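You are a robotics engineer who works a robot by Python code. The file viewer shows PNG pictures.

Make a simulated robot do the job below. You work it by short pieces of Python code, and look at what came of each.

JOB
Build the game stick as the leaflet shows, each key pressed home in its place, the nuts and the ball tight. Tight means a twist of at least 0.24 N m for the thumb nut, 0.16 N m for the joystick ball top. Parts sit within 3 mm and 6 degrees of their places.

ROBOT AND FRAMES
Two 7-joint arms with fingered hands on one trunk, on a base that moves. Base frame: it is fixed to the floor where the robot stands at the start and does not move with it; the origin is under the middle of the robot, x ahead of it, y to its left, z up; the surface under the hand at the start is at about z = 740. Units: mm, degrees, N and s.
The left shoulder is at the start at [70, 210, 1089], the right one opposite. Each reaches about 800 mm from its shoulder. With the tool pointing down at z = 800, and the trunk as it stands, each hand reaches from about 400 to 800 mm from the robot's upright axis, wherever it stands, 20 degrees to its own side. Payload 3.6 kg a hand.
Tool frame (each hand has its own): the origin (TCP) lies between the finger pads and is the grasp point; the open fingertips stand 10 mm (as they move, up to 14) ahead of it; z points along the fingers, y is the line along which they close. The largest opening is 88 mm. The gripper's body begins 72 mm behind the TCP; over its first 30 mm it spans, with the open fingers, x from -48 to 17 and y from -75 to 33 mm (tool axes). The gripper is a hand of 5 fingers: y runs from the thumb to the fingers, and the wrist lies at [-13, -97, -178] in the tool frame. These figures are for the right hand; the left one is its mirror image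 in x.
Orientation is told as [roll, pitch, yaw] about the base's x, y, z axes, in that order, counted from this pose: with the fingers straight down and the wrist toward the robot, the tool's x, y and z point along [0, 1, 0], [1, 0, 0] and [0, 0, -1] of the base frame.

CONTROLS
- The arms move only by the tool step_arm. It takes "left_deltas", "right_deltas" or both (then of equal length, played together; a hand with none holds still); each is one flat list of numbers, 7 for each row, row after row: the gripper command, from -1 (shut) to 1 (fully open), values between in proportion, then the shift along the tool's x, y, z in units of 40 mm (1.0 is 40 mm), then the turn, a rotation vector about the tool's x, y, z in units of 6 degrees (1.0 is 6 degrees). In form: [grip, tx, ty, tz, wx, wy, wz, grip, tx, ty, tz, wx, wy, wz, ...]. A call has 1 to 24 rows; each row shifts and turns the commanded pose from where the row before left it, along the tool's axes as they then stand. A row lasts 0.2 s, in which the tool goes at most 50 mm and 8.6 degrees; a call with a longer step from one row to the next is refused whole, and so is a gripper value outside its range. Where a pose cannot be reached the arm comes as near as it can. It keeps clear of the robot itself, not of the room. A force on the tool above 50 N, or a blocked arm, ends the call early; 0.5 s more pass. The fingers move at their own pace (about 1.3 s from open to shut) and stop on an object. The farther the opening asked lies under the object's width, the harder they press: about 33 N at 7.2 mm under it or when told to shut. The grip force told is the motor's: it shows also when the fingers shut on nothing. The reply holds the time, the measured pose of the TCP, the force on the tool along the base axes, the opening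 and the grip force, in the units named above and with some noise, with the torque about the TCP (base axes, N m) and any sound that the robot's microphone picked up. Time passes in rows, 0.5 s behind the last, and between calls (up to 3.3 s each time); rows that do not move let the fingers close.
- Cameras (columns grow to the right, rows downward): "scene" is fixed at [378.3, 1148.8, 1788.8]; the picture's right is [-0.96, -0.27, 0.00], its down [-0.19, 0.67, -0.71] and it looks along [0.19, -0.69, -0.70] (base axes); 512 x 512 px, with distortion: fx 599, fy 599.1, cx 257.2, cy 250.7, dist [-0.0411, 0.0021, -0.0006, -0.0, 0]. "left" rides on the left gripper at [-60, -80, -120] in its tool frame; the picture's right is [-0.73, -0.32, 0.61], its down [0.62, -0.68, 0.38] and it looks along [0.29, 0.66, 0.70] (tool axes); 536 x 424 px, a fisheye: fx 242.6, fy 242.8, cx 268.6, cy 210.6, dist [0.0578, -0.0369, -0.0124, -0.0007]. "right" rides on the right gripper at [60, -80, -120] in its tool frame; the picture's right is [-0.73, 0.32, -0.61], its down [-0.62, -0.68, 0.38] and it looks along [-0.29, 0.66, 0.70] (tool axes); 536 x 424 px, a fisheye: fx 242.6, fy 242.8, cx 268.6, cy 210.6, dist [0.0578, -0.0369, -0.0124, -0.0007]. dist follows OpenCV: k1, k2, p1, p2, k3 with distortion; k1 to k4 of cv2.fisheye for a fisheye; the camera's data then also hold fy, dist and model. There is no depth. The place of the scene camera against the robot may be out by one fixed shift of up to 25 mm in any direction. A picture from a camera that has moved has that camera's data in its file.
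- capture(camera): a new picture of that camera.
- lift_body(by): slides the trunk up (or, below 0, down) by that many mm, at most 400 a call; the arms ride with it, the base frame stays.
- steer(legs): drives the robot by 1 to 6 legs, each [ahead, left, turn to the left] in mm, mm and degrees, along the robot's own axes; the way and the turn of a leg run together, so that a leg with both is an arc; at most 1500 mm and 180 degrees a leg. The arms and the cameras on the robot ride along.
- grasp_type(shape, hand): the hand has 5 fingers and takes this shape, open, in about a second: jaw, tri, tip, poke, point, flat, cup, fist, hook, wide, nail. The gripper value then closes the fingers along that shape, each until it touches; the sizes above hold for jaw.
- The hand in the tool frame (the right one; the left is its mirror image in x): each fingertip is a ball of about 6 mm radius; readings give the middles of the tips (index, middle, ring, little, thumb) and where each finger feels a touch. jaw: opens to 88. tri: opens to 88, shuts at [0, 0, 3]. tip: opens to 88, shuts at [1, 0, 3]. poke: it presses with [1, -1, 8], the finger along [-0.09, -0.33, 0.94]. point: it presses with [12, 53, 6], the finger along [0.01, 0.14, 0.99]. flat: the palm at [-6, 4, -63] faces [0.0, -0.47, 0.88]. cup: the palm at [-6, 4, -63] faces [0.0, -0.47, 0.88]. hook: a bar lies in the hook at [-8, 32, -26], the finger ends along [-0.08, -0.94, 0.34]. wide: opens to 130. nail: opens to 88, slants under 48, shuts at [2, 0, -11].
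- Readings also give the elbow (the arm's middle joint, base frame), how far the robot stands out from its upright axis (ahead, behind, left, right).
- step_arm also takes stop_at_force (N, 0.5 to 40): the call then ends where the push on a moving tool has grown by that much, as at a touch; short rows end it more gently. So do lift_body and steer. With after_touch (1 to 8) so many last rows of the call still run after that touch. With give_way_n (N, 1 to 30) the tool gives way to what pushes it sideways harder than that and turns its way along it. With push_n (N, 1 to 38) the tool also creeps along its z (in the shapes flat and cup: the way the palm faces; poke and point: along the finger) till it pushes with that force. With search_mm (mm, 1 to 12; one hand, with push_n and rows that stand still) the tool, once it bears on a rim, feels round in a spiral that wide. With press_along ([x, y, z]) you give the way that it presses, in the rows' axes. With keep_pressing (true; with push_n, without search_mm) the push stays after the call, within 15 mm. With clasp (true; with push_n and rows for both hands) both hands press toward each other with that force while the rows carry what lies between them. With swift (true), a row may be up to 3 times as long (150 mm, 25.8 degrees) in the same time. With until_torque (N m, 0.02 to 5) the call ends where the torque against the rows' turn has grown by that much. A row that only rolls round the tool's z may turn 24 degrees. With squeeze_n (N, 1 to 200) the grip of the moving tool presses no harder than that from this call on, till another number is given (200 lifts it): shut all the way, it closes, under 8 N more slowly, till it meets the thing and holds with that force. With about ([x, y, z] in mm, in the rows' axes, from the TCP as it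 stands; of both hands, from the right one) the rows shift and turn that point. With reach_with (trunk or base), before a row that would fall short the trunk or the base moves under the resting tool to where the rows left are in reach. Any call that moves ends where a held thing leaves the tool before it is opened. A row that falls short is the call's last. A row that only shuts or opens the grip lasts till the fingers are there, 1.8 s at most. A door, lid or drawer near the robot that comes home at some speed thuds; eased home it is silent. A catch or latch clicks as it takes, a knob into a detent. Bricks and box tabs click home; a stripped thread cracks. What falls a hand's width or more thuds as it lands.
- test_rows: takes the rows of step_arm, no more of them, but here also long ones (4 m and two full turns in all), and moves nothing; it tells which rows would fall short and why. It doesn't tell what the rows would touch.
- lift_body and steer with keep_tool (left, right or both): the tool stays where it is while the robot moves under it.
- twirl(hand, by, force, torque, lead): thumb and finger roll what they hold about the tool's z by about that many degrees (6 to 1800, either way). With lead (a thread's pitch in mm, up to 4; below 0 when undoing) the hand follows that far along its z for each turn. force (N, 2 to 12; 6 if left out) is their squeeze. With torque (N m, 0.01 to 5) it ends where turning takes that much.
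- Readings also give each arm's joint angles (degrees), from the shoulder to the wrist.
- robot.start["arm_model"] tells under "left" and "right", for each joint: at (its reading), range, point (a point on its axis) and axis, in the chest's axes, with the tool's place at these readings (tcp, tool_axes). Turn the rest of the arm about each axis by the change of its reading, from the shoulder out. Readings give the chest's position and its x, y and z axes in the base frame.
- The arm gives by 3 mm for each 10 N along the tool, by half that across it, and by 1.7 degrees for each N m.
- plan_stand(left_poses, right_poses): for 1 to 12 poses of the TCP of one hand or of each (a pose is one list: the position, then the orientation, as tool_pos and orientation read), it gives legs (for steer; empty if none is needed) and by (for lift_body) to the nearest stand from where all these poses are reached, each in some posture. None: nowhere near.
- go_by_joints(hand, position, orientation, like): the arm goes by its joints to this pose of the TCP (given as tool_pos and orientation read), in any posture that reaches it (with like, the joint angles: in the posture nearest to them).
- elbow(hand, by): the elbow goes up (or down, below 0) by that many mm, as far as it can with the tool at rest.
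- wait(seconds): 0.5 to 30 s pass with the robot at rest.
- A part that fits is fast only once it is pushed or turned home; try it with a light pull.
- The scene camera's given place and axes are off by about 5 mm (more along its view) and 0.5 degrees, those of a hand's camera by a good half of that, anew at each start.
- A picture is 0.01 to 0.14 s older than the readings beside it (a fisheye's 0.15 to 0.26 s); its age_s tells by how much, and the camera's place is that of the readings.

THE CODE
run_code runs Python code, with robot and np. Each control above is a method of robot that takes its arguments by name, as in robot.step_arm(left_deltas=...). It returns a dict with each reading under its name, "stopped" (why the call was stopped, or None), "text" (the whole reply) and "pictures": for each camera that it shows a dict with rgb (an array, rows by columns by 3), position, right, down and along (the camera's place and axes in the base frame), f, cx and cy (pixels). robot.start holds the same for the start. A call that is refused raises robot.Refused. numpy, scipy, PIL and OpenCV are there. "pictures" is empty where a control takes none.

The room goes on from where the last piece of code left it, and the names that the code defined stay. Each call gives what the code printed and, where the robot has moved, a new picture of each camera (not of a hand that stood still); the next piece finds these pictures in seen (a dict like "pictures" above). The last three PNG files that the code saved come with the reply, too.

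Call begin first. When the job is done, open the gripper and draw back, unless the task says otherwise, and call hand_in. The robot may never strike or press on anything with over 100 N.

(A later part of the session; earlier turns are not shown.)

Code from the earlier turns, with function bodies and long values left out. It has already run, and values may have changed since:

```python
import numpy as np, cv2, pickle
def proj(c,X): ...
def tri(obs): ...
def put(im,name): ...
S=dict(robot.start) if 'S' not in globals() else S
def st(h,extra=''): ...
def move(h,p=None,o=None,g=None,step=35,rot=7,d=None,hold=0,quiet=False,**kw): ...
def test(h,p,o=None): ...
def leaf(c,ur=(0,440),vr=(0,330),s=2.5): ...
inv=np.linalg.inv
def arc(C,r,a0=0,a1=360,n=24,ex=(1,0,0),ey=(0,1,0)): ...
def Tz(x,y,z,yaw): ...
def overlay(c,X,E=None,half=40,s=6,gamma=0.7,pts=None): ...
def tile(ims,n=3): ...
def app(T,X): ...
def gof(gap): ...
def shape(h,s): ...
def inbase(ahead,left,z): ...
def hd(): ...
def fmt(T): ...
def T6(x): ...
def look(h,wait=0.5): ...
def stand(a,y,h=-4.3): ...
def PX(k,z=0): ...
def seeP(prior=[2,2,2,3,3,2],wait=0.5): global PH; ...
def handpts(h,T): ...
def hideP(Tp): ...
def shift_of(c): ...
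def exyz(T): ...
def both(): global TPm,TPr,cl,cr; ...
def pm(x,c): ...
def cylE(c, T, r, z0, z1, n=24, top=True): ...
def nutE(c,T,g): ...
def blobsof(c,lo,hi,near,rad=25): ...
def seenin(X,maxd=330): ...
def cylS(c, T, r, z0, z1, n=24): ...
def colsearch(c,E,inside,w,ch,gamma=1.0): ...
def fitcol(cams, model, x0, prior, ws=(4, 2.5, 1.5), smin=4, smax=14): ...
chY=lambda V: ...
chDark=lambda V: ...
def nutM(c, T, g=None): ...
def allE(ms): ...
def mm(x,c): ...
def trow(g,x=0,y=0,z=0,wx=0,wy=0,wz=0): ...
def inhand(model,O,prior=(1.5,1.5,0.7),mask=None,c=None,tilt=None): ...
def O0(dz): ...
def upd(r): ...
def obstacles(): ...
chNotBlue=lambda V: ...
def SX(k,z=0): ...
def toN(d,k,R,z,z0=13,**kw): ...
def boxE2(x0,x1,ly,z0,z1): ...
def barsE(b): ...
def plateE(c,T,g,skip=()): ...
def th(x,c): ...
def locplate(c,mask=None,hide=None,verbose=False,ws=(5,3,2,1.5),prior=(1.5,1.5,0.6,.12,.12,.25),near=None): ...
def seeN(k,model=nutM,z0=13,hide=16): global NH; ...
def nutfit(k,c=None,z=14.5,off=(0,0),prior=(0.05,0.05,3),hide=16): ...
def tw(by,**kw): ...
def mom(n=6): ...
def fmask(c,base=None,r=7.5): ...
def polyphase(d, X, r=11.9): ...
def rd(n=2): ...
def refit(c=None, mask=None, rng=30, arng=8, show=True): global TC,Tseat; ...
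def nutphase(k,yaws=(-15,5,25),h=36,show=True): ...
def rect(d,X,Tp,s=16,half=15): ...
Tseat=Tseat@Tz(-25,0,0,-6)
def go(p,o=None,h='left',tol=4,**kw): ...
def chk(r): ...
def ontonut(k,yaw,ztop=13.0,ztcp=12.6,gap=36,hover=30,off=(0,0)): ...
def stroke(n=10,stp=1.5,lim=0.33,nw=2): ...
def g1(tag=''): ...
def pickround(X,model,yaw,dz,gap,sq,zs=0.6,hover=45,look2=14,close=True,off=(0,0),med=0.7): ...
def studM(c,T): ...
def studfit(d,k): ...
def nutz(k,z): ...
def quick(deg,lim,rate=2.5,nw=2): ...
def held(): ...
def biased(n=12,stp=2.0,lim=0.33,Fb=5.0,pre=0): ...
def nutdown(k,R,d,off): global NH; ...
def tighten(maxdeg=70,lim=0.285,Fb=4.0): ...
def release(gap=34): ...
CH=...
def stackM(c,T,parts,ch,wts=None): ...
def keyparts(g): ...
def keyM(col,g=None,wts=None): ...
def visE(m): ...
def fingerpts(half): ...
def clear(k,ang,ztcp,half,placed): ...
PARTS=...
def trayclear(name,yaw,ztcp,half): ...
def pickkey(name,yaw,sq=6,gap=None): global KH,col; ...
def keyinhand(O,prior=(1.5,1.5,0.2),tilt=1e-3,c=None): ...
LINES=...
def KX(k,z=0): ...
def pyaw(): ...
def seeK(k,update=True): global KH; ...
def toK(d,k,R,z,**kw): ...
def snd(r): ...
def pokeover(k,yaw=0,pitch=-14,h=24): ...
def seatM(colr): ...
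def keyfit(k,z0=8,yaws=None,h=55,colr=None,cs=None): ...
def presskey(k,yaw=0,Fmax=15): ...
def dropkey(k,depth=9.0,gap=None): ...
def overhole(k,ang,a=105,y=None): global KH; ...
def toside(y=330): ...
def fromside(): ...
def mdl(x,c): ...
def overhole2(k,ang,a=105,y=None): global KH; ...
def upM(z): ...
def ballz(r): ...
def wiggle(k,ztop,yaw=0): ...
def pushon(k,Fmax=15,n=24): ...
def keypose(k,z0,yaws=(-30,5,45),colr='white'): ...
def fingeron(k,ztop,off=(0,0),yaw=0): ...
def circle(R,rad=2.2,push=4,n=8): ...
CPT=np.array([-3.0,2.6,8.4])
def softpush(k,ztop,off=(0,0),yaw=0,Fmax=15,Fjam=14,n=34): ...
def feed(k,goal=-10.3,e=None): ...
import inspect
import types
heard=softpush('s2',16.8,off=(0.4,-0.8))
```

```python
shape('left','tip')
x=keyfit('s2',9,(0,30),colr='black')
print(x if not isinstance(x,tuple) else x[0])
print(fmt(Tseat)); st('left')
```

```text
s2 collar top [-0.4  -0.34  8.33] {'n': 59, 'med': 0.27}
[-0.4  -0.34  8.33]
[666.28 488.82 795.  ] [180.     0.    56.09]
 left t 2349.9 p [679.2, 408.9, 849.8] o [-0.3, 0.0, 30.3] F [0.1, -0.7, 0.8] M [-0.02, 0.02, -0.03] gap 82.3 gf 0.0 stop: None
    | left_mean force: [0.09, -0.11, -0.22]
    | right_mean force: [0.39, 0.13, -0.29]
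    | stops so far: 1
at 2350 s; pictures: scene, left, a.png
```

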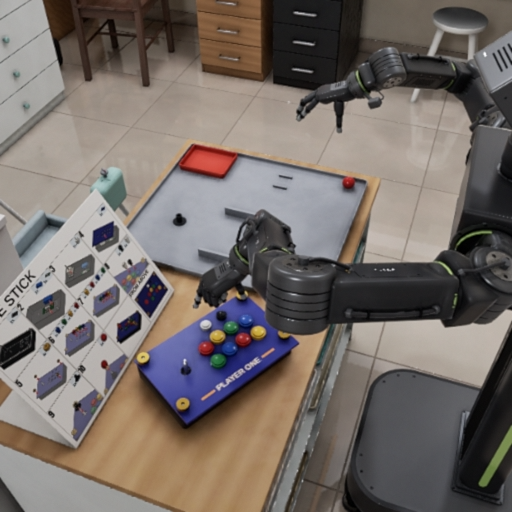

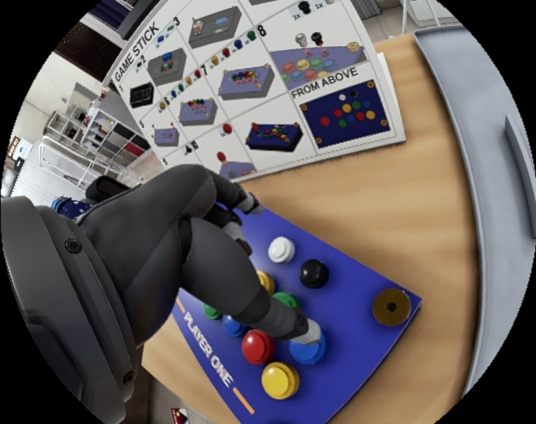

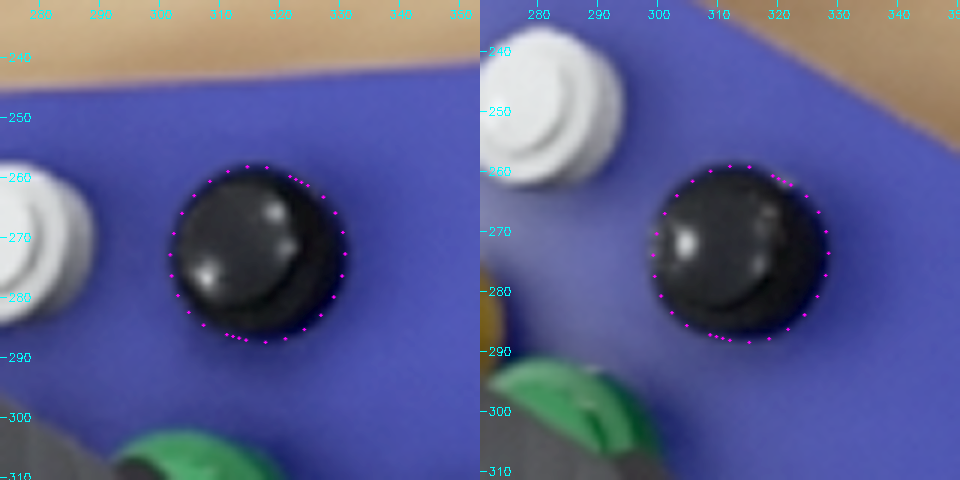

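```python
move('left',d=[0,0,45],quiet=True)
print(test('left',[690,590,880],[0,0,0]))
go([690,590,885],[0,0,0],g=gof(44),hold=1)
c=look('left'); cJ1=locplate(c,fmask(c),[(KX('J',z),10) for z in (5,15,25,35)])
put(overlay(cJ1,KX('J',15),None,half=45,s=9),'a.png')
put(leaf(c),'b.png') if False else None
st('left')
```

```text
every row is in reach
left fingertips at the last pose, as now bent (base frame): [[739.0, 590.0, 878.0], [687.0, 597.0, 919.0], [684.0, 611.0, 926.0], [683.0, 621.0, 931.0], [640.0, 590.0, 879.0]]
 left t 2353.3 p [689.0, 591.0, 885.9] o [0.2, 0.0, 0.1] F [0.1, -0.5, -0.4] M [0.01, 0.0, 0.0] gap 41.4 gf 0.2 stop: None
    | left_mean force: [0.2, -0.06, 0.19]
    | right_mean force: [0.16, 0.14, 0.27]
    | stops so far: 1
at 2353 s; pictures: scene, left, a.png
```

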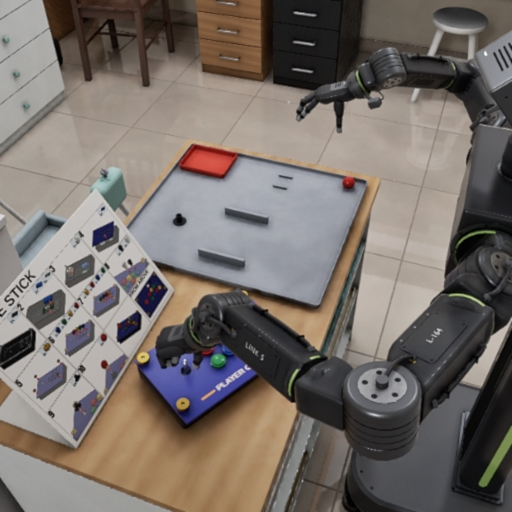

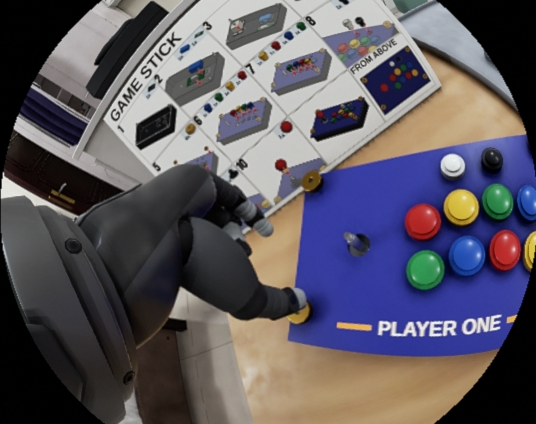

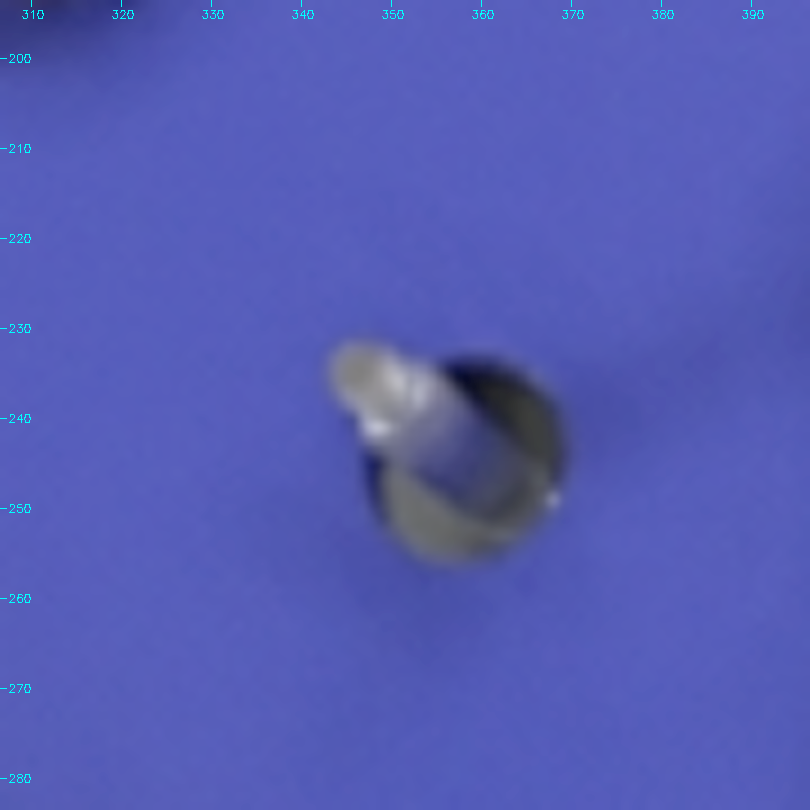

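```python
cJs=[cJ1]
for p,o in [([704,570,865],[0,0,-25]),([704,570,865],[0,0,10]),([690,565,865],[0,0,45]),([690,590,860],[0,-30,20])]:
    print(str(test('left',p,o))[:60])
    go(p,o,g=gof(70),hold=1)
    c=look('left'); cJs.append(locplate(c,fmask(c),[(KX('J',z),10) for z in (5,15,25,35)]))
def shaftE(c,T,g=(4.5,24,3,35)):
    return np.vstack([app(T,arc([0,0,g[1]],g[0])),app(T,arc([0,0,g[3]],g[2])),app(T,arc([0,0,0],g[0]))])
TJ=Tseat@Tz(*PX('J')[:2],0,0) if len(PX('J'))==2 else Tseat@Tz(*PX('J'),0)
print(fmt(TJ))
ims=[]
for d in cJs:
    ims.append(overlay(d,KX('J',18),None,half=32,s=8,pts=shaftE(d,TJ)))
put(tile(ims),'a.png')
im=leaf(cJ1)
print(type(im))
```

```text
every row is in reach
left fingertips at the last pose, as n
every row is in reach
left fingertips at the last pose, as n
every row is in reach
left fingertips at the last pose, as n
every row is in reach
left fingertips at the last pose, as n
[703.97 553.85 795.  ] [180.     0.    56.09]
<class 'numpy.ndarray'>
at 2362 s; pictures: scene, left, a.png
```

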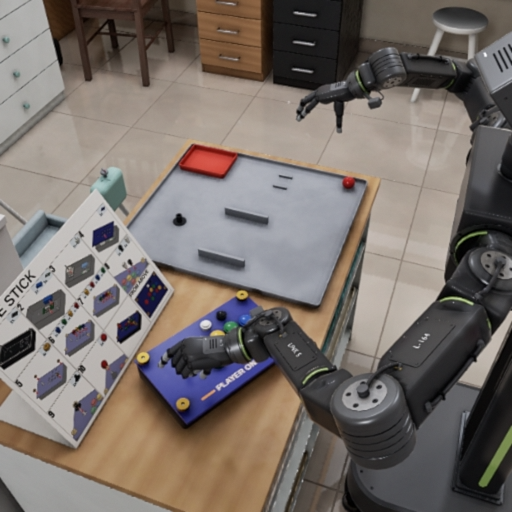

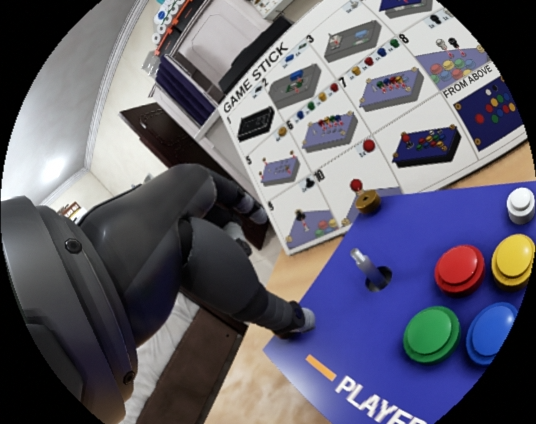

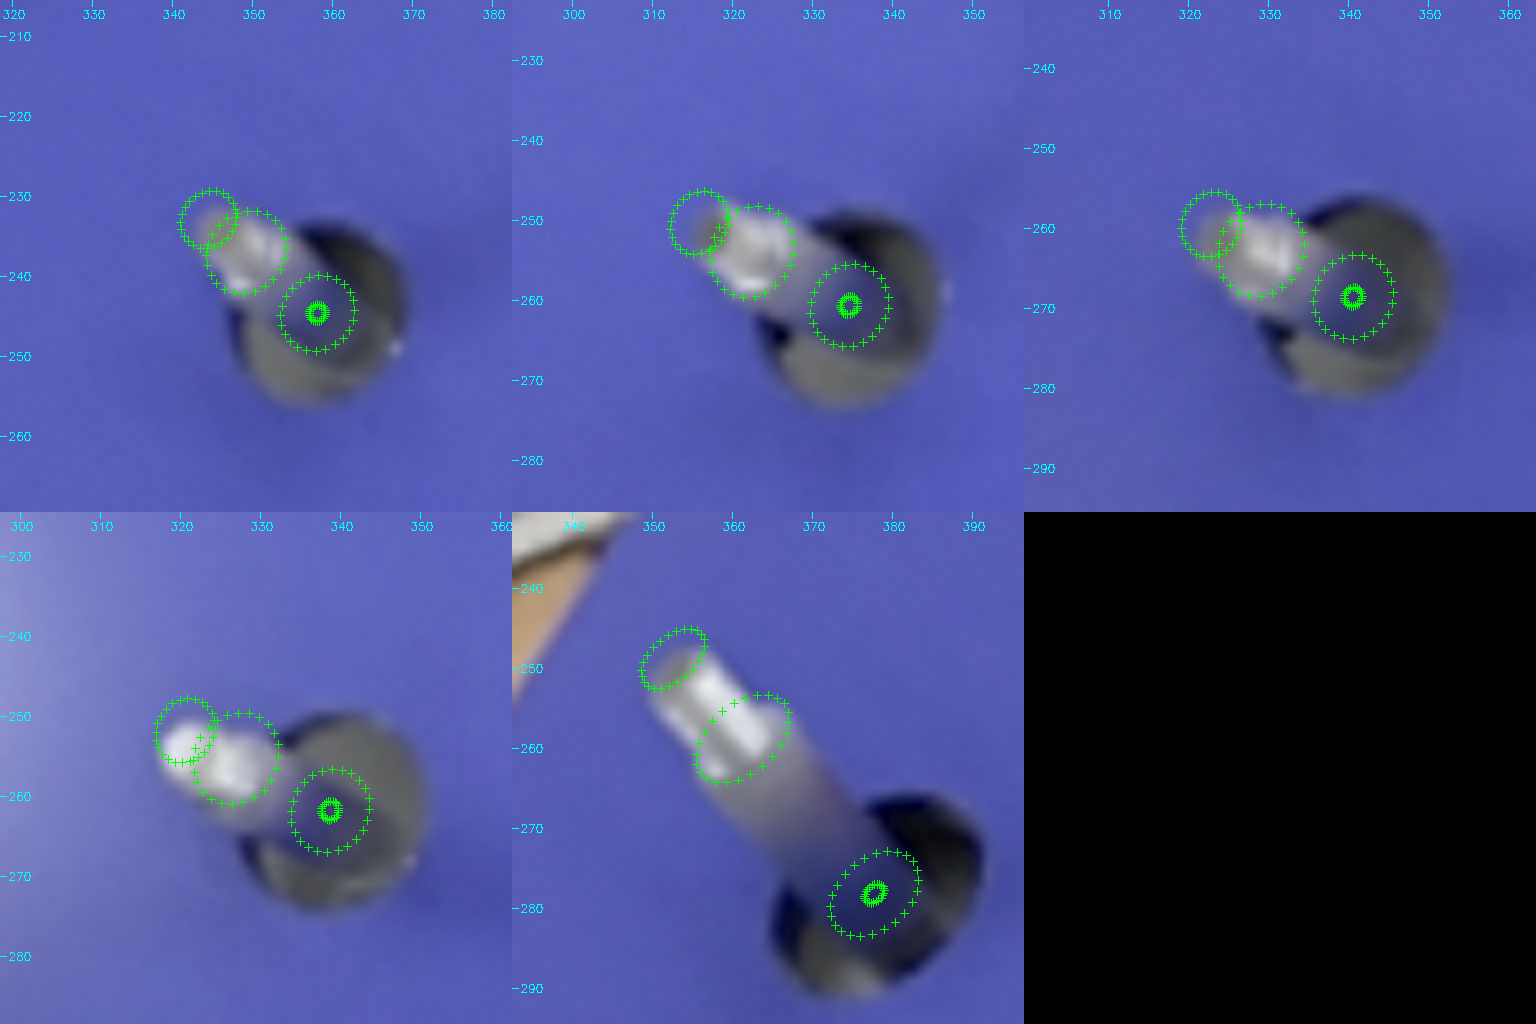

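```python
uv=[(346.3,234.7),(318,251.5),(324.3,261.5),(321,254),(353.3,250)]
X=tri(list(zip(cJs,uv)))
print(X)
Xt=X[0] if isinstance(X,tuple) else X
print('in plate',app(inv(Tseat),np.array(Xt))-PX('J'))
def JM(c,T,g): # g: r1,z1,r2,z2
    return stackM(c,T,[(g[0],14,g[1]),(g[2],g[1],g[3])],chNotBlue)
def fm(x,c):
    T=TJ@T6([x[0],x[1],0,0,0,0]); return JM(c,T,x[2:6])
try:
    x,info=fitcol(cJs,fm,[0,0,4.5,23,3,33],[2,2,0.4,2,0.3,3],ws=(3,2,1.5,1.2)); print(x,info)
    put(tile([overlay(d,KX('J',18),visE(fm(x,d)),half=28,s=9) for d in cJs]),'a.png')
except Exception as e: print('err',e)
im=leaf(cJs[-1]); put(im,'b.png')
```

```text
(array([702.32, 553.47, 829.57]), [0.3, 0.3, 0.1, 0.2, 0.5])
in plate [-1.16 -1.24 34.57]
[-1.34 -1.25  4.42 24.42  2.79 33.8 ] {'n': 116, 'med': 0.15}
at 2362 s; pictures: a.png, b.png
```

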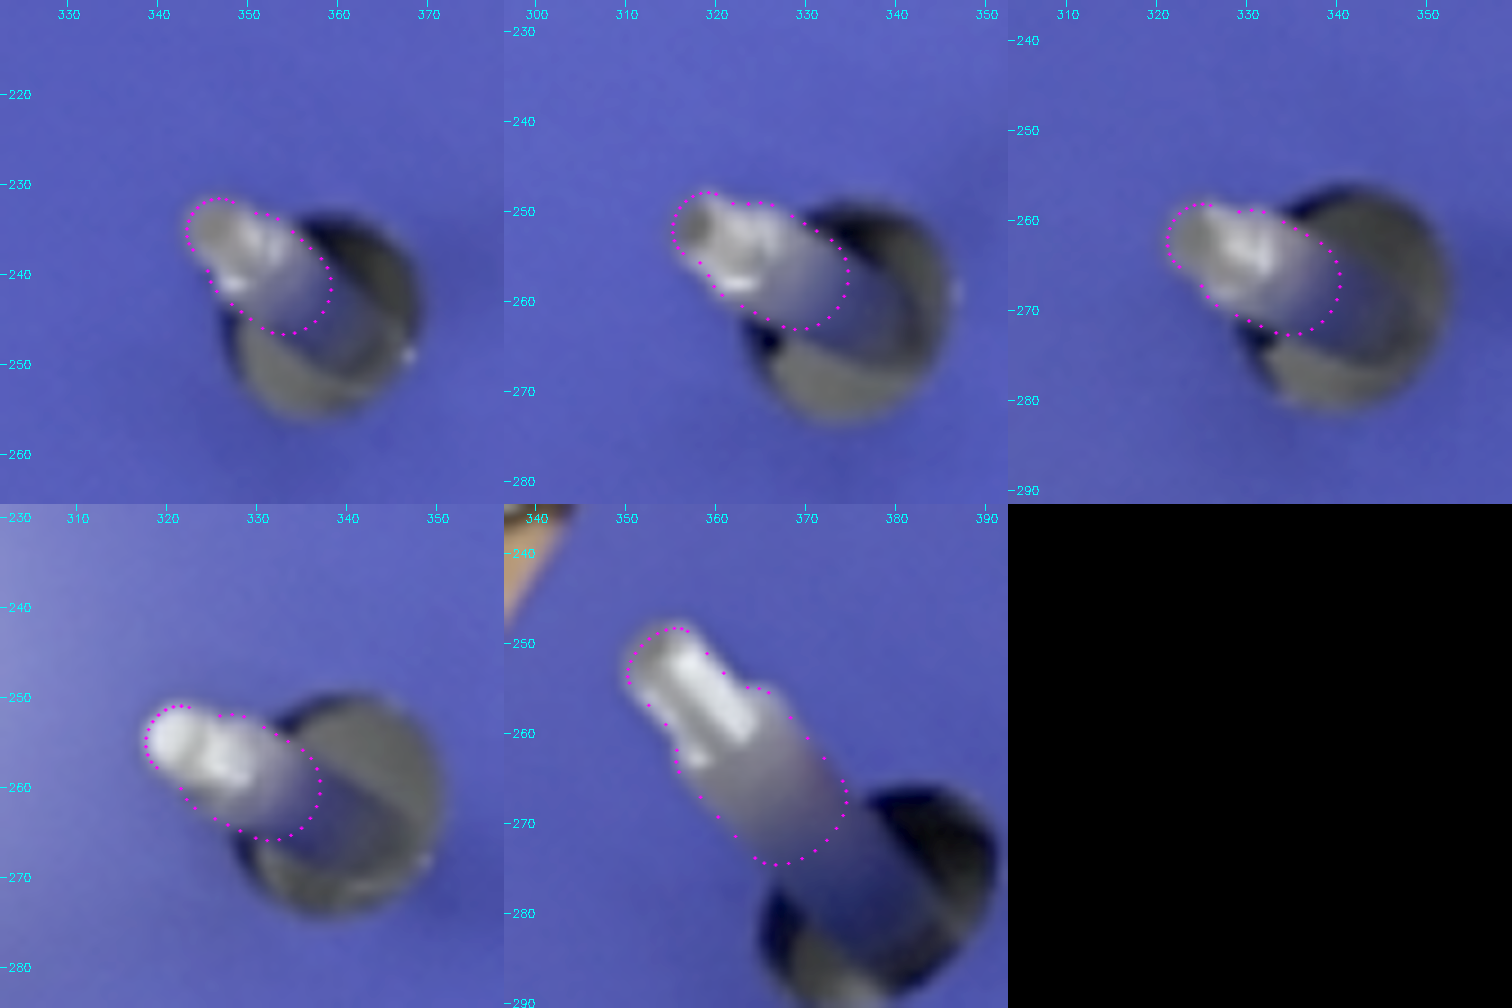

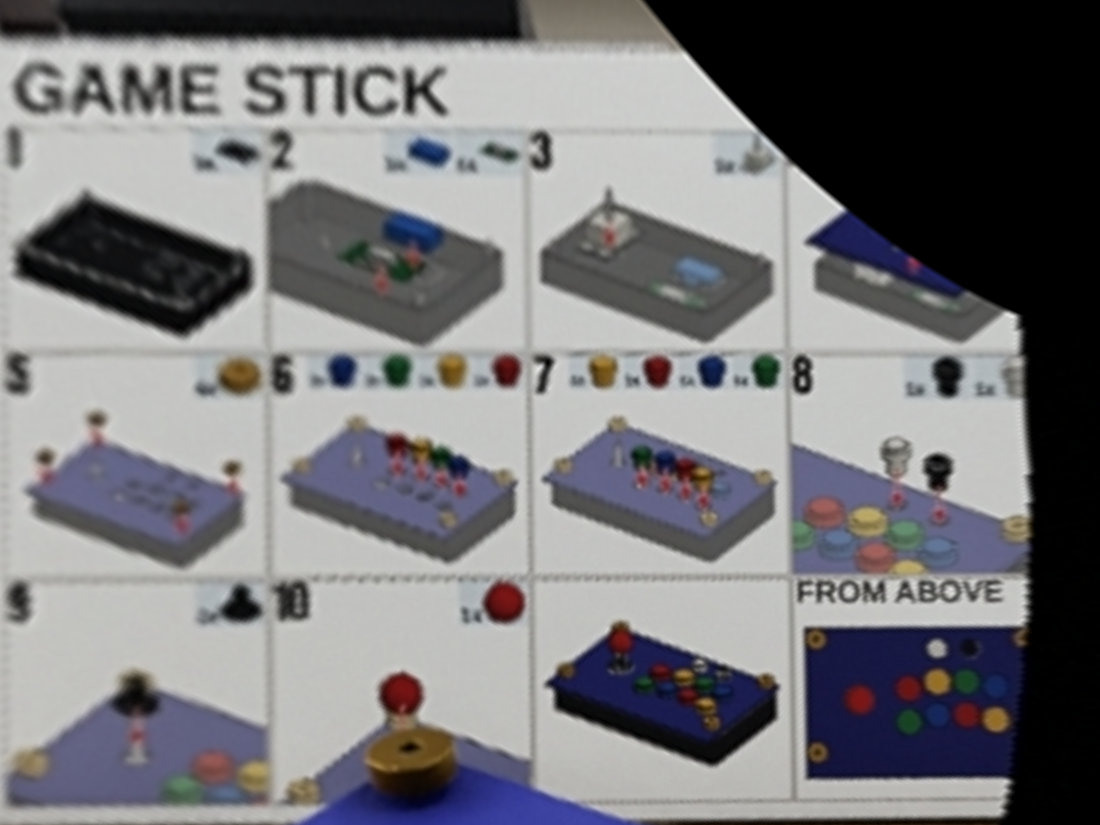

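```python
JOFF=np.array([-1.3,-1.25,0])
def JX(z=0): return app(Tseat,np.array(PX('J',z))+JOFF)
print(JX(34))
move('left',d=[0,0,60],quiet=True)
go(inbase(540,170,950),[0,0,hd()+10],g=gof(44))
print(S['robot x, y, heading'])
stand(165,-20)
print(S['robot x, y, heading'],S['stopped'],S['stands out'])
for yaw in (0,20,-15):
    print(yaw,str(test('left',[900,94,770],[0,0,yaw]))[:200])
```

```text
[702.2  553.54 829.  ]
[125.9, 259.9, -4.4]
base [162.4, -20.1, -4.0]
[162.4, -20.1, -4.0] None [584.0, 267.0, 482.0, 582.0]
0 every row is in reach
left fingertips at the last pose, as now bent (base frame): [[928.0, 94.0, 767.0], [897.0, 101.0, 810.0], [894.0, 115.0, 816.0], [893.0, 125.0, 822.0], [871.0, 94.0, 768.0]]
20 every row is in reach
left fingertips at the last pose, as now bent (base frame): [[926.0, 104.0, 767.0], [895.0, 100.0, 810.0], [887.0, 112.0, 816.0], [883.0, 121.0, 822.0], [873.0, 84.0, 768.0]]
-15 every row is in reach
left fingertips at the last pose, as now bent (base frame): [[927.0, 87.0, 767.0], [899.0, 102.0, 810.0], [900.0, 116.0, 816.0], [901.0, 126.0, 822.0], [872.0, 102.0, 768.0]]
at 2368 s; pictures: scene, right, left
```

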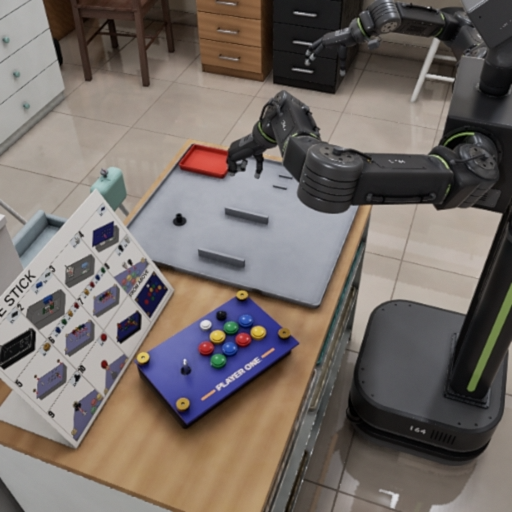

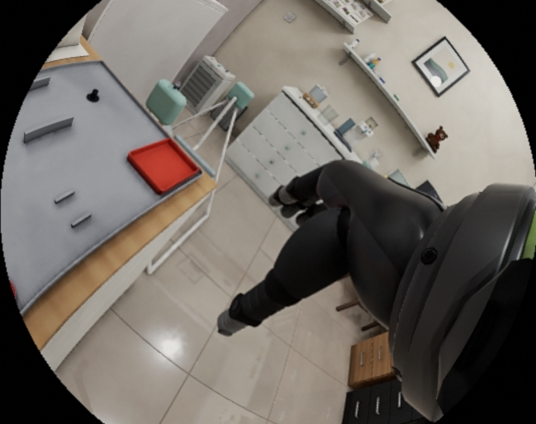

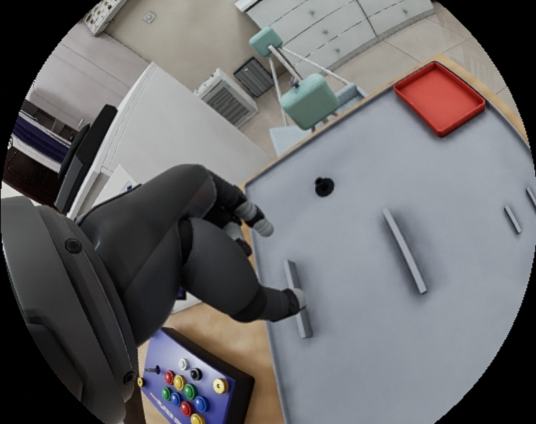

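```python
cC=[]
for p,o in [([870,110,830],[0,-30,0]),([880,115,815],[0,-25,25]),([895,110,825],[0,0,20]),([895,110,825],[0,0,-15])]:
    t=str(test('left',p,o))[:21]
    if 'every row' not in t: print('skip',p,o,t); continue
    go(p,o,g=gof(60),hold=1); cC.append(look('left'))
XC=np.array([900.3,94.3,745])
put(tile([overlay(d,XC+[0,0,12],None,half=36,s=9) for d in cC],n=2),'a.png')
print([np.round(proj(d,XC),1) for d in cC])
print(LINES); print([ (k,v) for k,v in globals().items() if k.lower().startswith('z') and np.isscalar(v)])
```

```text
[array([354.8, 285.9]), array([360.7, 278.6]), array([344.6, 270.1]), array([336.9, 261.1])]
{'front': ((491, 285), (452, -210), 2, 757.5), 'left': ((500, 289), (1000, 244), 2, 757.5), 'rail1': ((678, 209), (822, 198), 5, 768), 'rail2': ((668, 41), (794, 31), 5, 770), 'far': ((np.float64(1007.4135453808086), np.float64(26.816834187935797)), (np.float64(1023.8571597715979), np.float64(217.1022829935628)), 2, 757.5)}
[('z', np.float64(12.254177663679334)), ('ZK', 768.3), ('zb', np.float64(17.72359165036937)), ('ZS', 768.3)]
at 2376 s; pictures: scene, left, a.png
```

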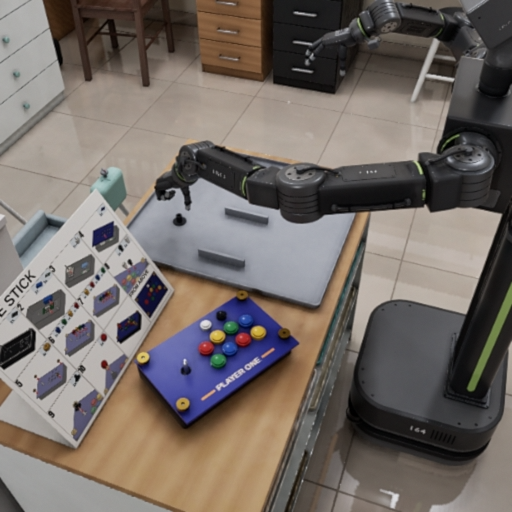

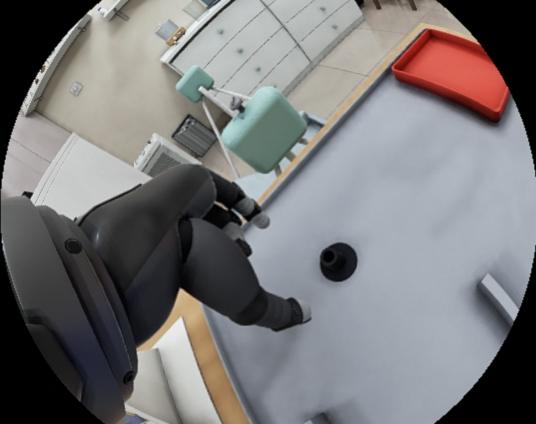

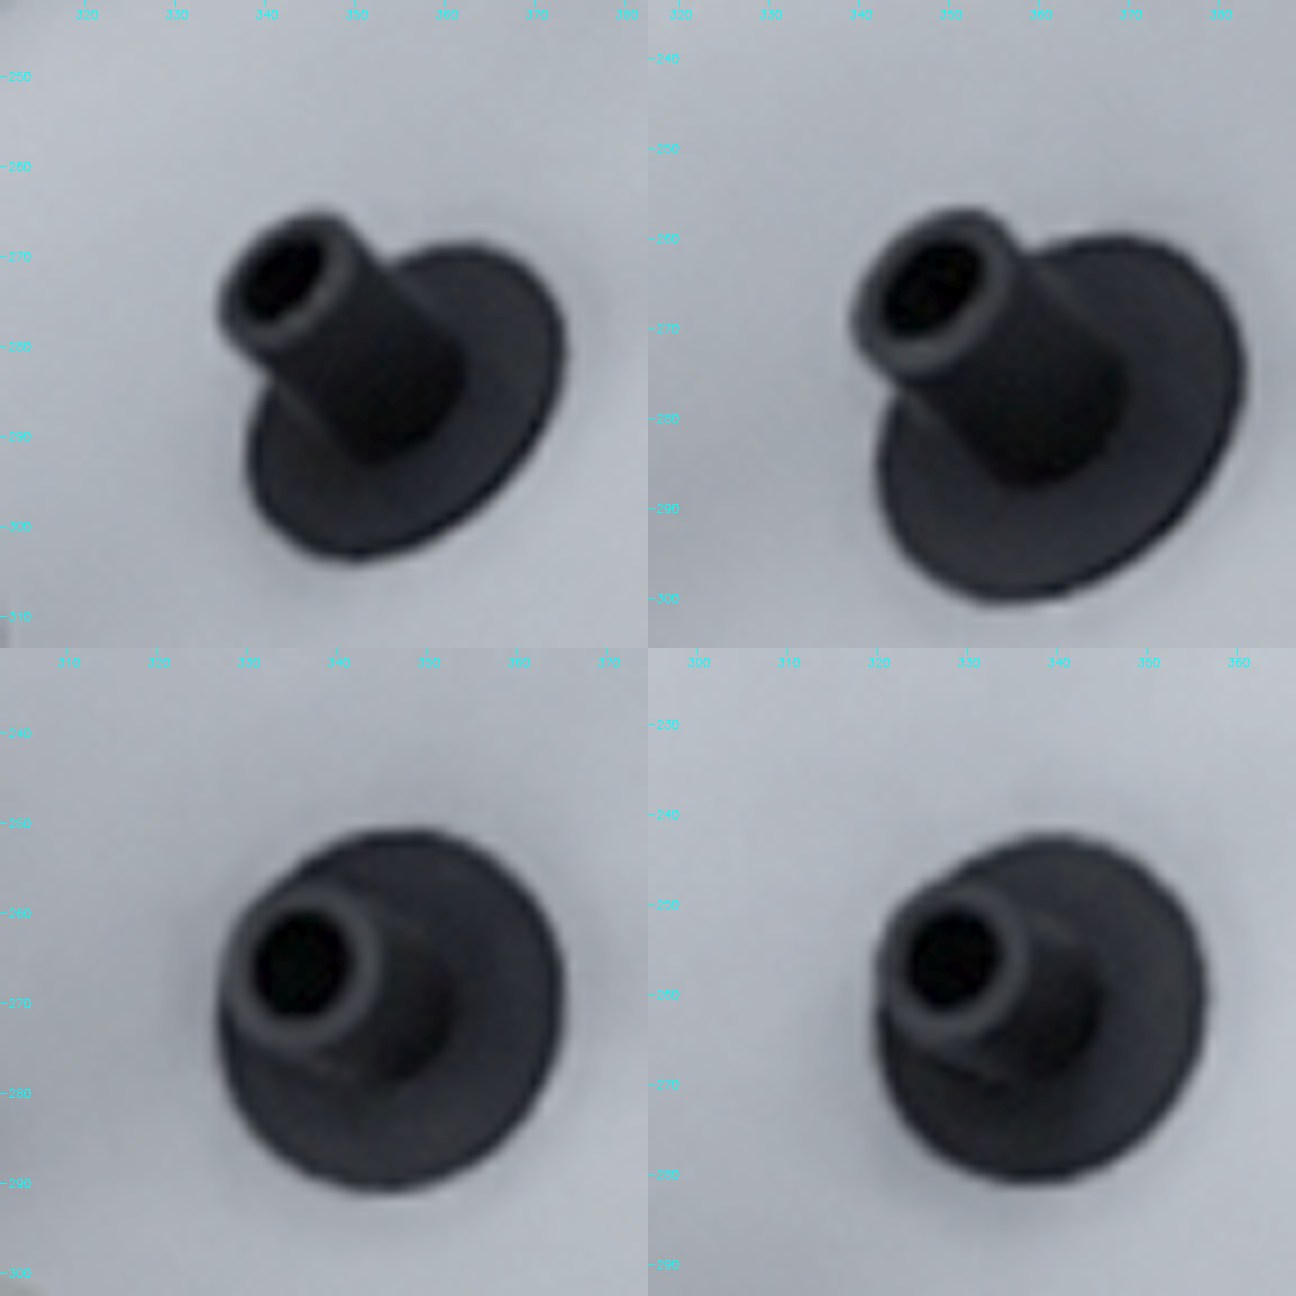

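```python
def covM(c,T,g): return stackM(c,T,[(g[0],0,g[1]),(g[2],g[1],g[3])],CH['black'])
def fm(x,c): return covM(c,Tz(x[0],x[1],x[2],0),x[3:7])
x,info=fitcol(cC,fm,[900.3,94.3,745,17,1.5,7.3,22],[3,3,3,2,0.7,1,4],ws=(5,3,2,1.5,1.2)); print(x,info)
xC=x.copy()
put(tile([overlay(d,XC+[0,0,12],visE(fm(x,d)),half=36,s=9,pts=arc([x[0],x[1],x[2]+x[6]],5)) for d in cC],n=2),'a.png')
import dis
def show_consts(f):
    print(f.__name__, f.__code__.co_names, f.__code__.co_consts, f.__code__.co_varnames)
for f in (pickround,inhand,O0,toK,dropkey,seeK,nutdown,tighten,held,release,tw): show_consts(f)
```

```text
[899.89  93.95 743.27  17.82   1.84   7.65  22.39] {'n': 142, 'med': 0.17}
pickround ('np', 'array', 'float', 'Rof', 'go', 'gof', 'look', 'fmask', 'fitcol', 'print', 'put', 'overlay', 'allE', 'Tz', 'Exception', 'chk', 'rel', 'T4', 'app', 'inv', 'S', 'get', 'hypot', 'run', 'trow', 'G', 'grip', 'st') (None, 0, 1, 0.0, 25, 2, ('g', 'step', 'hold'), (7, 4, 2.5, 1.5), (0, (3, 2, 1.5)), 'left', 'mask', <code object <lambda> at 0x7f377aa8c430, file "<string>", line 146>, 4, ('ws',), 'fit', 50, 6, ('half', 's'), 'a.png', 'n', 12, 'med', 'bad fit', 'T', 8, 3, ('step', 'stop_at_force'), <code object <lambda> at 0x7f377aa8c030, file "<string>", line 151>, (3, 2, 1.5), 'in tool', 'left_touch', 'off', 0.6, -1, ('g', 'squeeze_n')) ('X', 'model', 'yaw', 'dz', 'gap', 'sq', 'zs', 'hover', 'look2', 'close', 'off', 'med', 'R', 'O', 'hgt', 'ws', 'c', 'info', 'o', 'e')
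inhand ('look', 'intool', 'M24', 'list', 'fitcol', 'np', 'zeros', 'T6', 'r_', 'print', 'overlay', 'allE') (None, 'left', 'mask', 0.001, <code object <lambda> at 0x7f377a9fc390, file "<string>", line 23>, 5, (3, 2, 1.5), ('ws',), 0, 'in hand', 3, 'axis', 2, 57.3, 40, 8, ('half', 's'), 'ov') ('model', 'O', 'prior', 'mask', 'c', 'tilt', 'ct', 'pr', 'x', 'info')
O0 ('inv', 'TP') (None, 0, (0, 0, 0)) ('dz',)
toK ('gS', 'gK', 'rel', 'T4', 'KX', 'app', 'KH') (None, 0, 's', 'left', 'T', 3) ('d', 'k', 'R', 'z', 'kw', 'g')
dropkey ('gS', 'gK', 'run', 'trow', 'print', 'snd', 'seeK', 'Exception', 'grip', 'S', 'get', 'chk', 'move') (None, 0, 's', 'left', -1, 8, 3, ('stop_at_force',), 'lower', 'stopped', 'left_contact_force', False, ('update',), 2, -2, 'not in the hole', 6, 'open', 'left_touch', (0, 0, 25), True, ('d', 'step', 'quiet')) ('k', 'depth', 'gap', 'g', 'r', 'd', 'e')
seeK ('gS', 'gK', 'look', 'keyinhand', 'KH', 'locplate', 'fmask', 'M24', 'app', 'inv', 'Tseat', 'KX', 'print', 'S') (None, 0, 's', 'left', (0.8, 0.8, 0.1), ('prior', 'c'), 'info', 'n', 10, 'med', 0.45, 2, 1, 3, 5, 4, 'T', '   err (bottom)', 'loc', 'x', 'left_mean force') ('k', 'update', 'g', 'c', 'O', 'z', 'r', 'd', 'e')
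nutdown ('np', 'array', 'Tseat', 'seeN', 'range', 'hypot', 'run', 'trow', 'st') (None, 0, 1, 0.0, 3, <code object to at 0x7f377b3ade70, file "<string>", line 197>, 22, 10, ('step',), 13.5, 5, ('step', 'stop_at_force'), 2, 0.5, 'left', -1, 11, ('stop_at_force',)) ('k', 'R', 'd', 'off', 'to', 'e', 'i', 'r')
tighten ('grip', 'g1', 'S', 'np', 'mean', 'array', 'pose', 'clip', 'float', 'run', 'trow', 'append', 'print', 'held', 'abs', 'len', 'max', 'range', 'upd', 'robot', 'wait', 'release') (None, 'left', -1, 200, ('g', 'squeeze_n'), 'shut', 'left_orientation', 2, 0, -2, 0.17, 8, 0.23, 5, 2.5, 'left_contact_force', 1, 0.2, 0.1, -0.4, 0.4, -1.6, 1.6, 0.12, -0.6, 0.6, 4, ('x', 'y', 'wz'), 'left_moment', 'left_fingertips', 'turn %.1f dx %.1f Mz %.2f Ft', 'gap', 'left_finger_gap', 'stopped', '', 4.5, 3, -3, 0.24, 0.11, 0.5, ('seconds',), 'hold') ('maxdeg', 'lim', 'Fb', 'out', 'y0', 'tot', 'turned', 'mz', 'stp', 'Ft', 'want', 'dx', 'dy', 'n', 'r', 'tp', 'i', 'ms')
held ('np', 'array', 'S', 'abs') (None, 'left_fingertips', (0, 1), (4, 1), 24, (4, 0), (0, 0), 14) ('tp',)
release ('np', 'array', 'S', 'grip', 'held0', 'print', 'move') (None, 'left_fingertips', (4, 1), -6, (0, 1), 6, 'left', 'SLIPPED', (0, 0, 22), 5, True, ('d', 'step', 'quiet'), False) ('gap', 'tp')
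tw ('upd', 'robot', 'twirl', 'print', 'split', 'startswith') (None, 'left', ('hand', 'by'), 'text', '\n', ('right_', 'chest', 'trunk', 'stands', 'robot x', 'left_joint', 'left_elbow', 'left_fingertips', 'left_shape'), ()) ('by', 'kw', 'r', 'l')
at 2376 s; pictures: a.png
```

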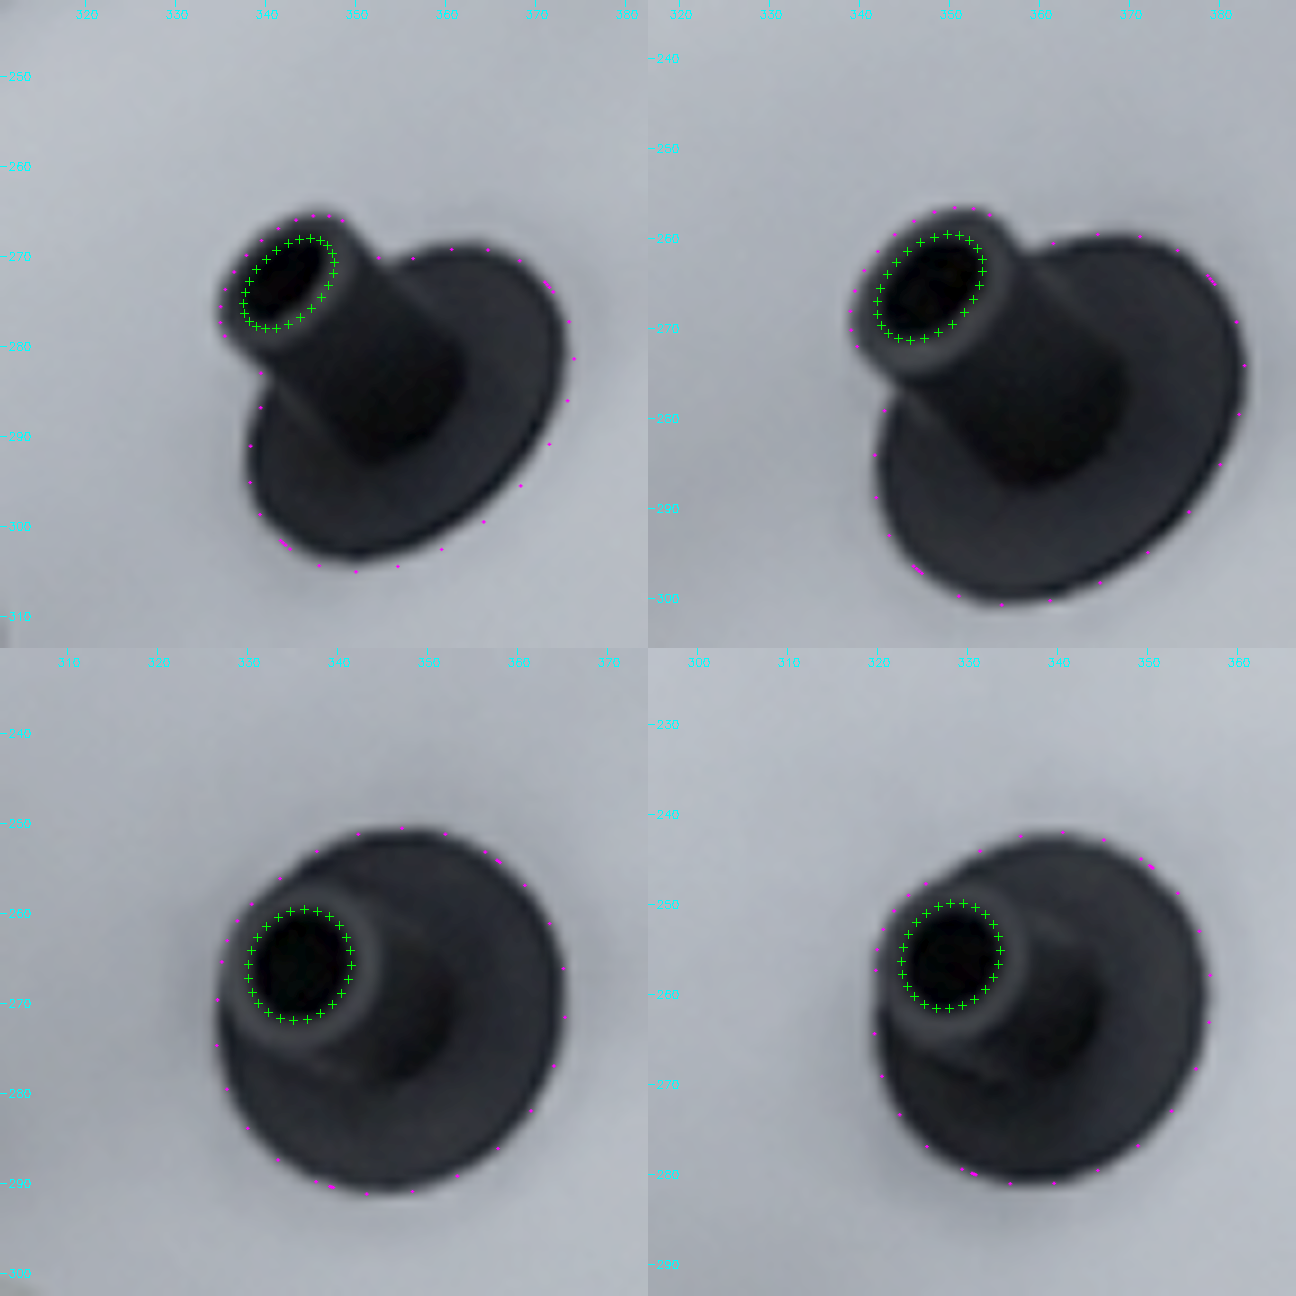

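```python
gC=[17.82,1.84,7.65,22.4]
def coverM(c,T): return covM(c,T,gC)
out=pickround([899.9,94.0,743.5],coverM,5,17.5,34,6,close=False)
print(out); st('left'); print(S['left_fingertips'],S.get('left_touch'))
```

```text
fit [899.83  93.49 743.82] {'n': 32, 'med': 0.06}
fit [899.95  93.85 743.91] {'n': 30, 'med': 0.07}
in tool [-0.14  0.3  17.43] {'n': 29, 'med': 0.14} None
[899.35  92.95 743.82]
 left t 2382.6 p [898.9, 93.2, 760.5] o [-0.1, -0.1, 4.9] F [-0.2, 0.2, -0.2] M [-0.02, -0.02, 0.0] gap 34.2 gf 0.0 stop: None
    | left_mean force: [-0.37, -0.2, -0.05]
    | right_mean force: [-0.27, 0.24, -0.13]
    | stops so far: 1
[[0.1, 22.8, 2.8], [7.4, -2.7, -39.0], [20.8, -5.4, -46.4], [30.6, -7.2, -51.5], [0.3, -23.2, 2.6]] None
at 2383 s; pictures: scene, left, a.png
```

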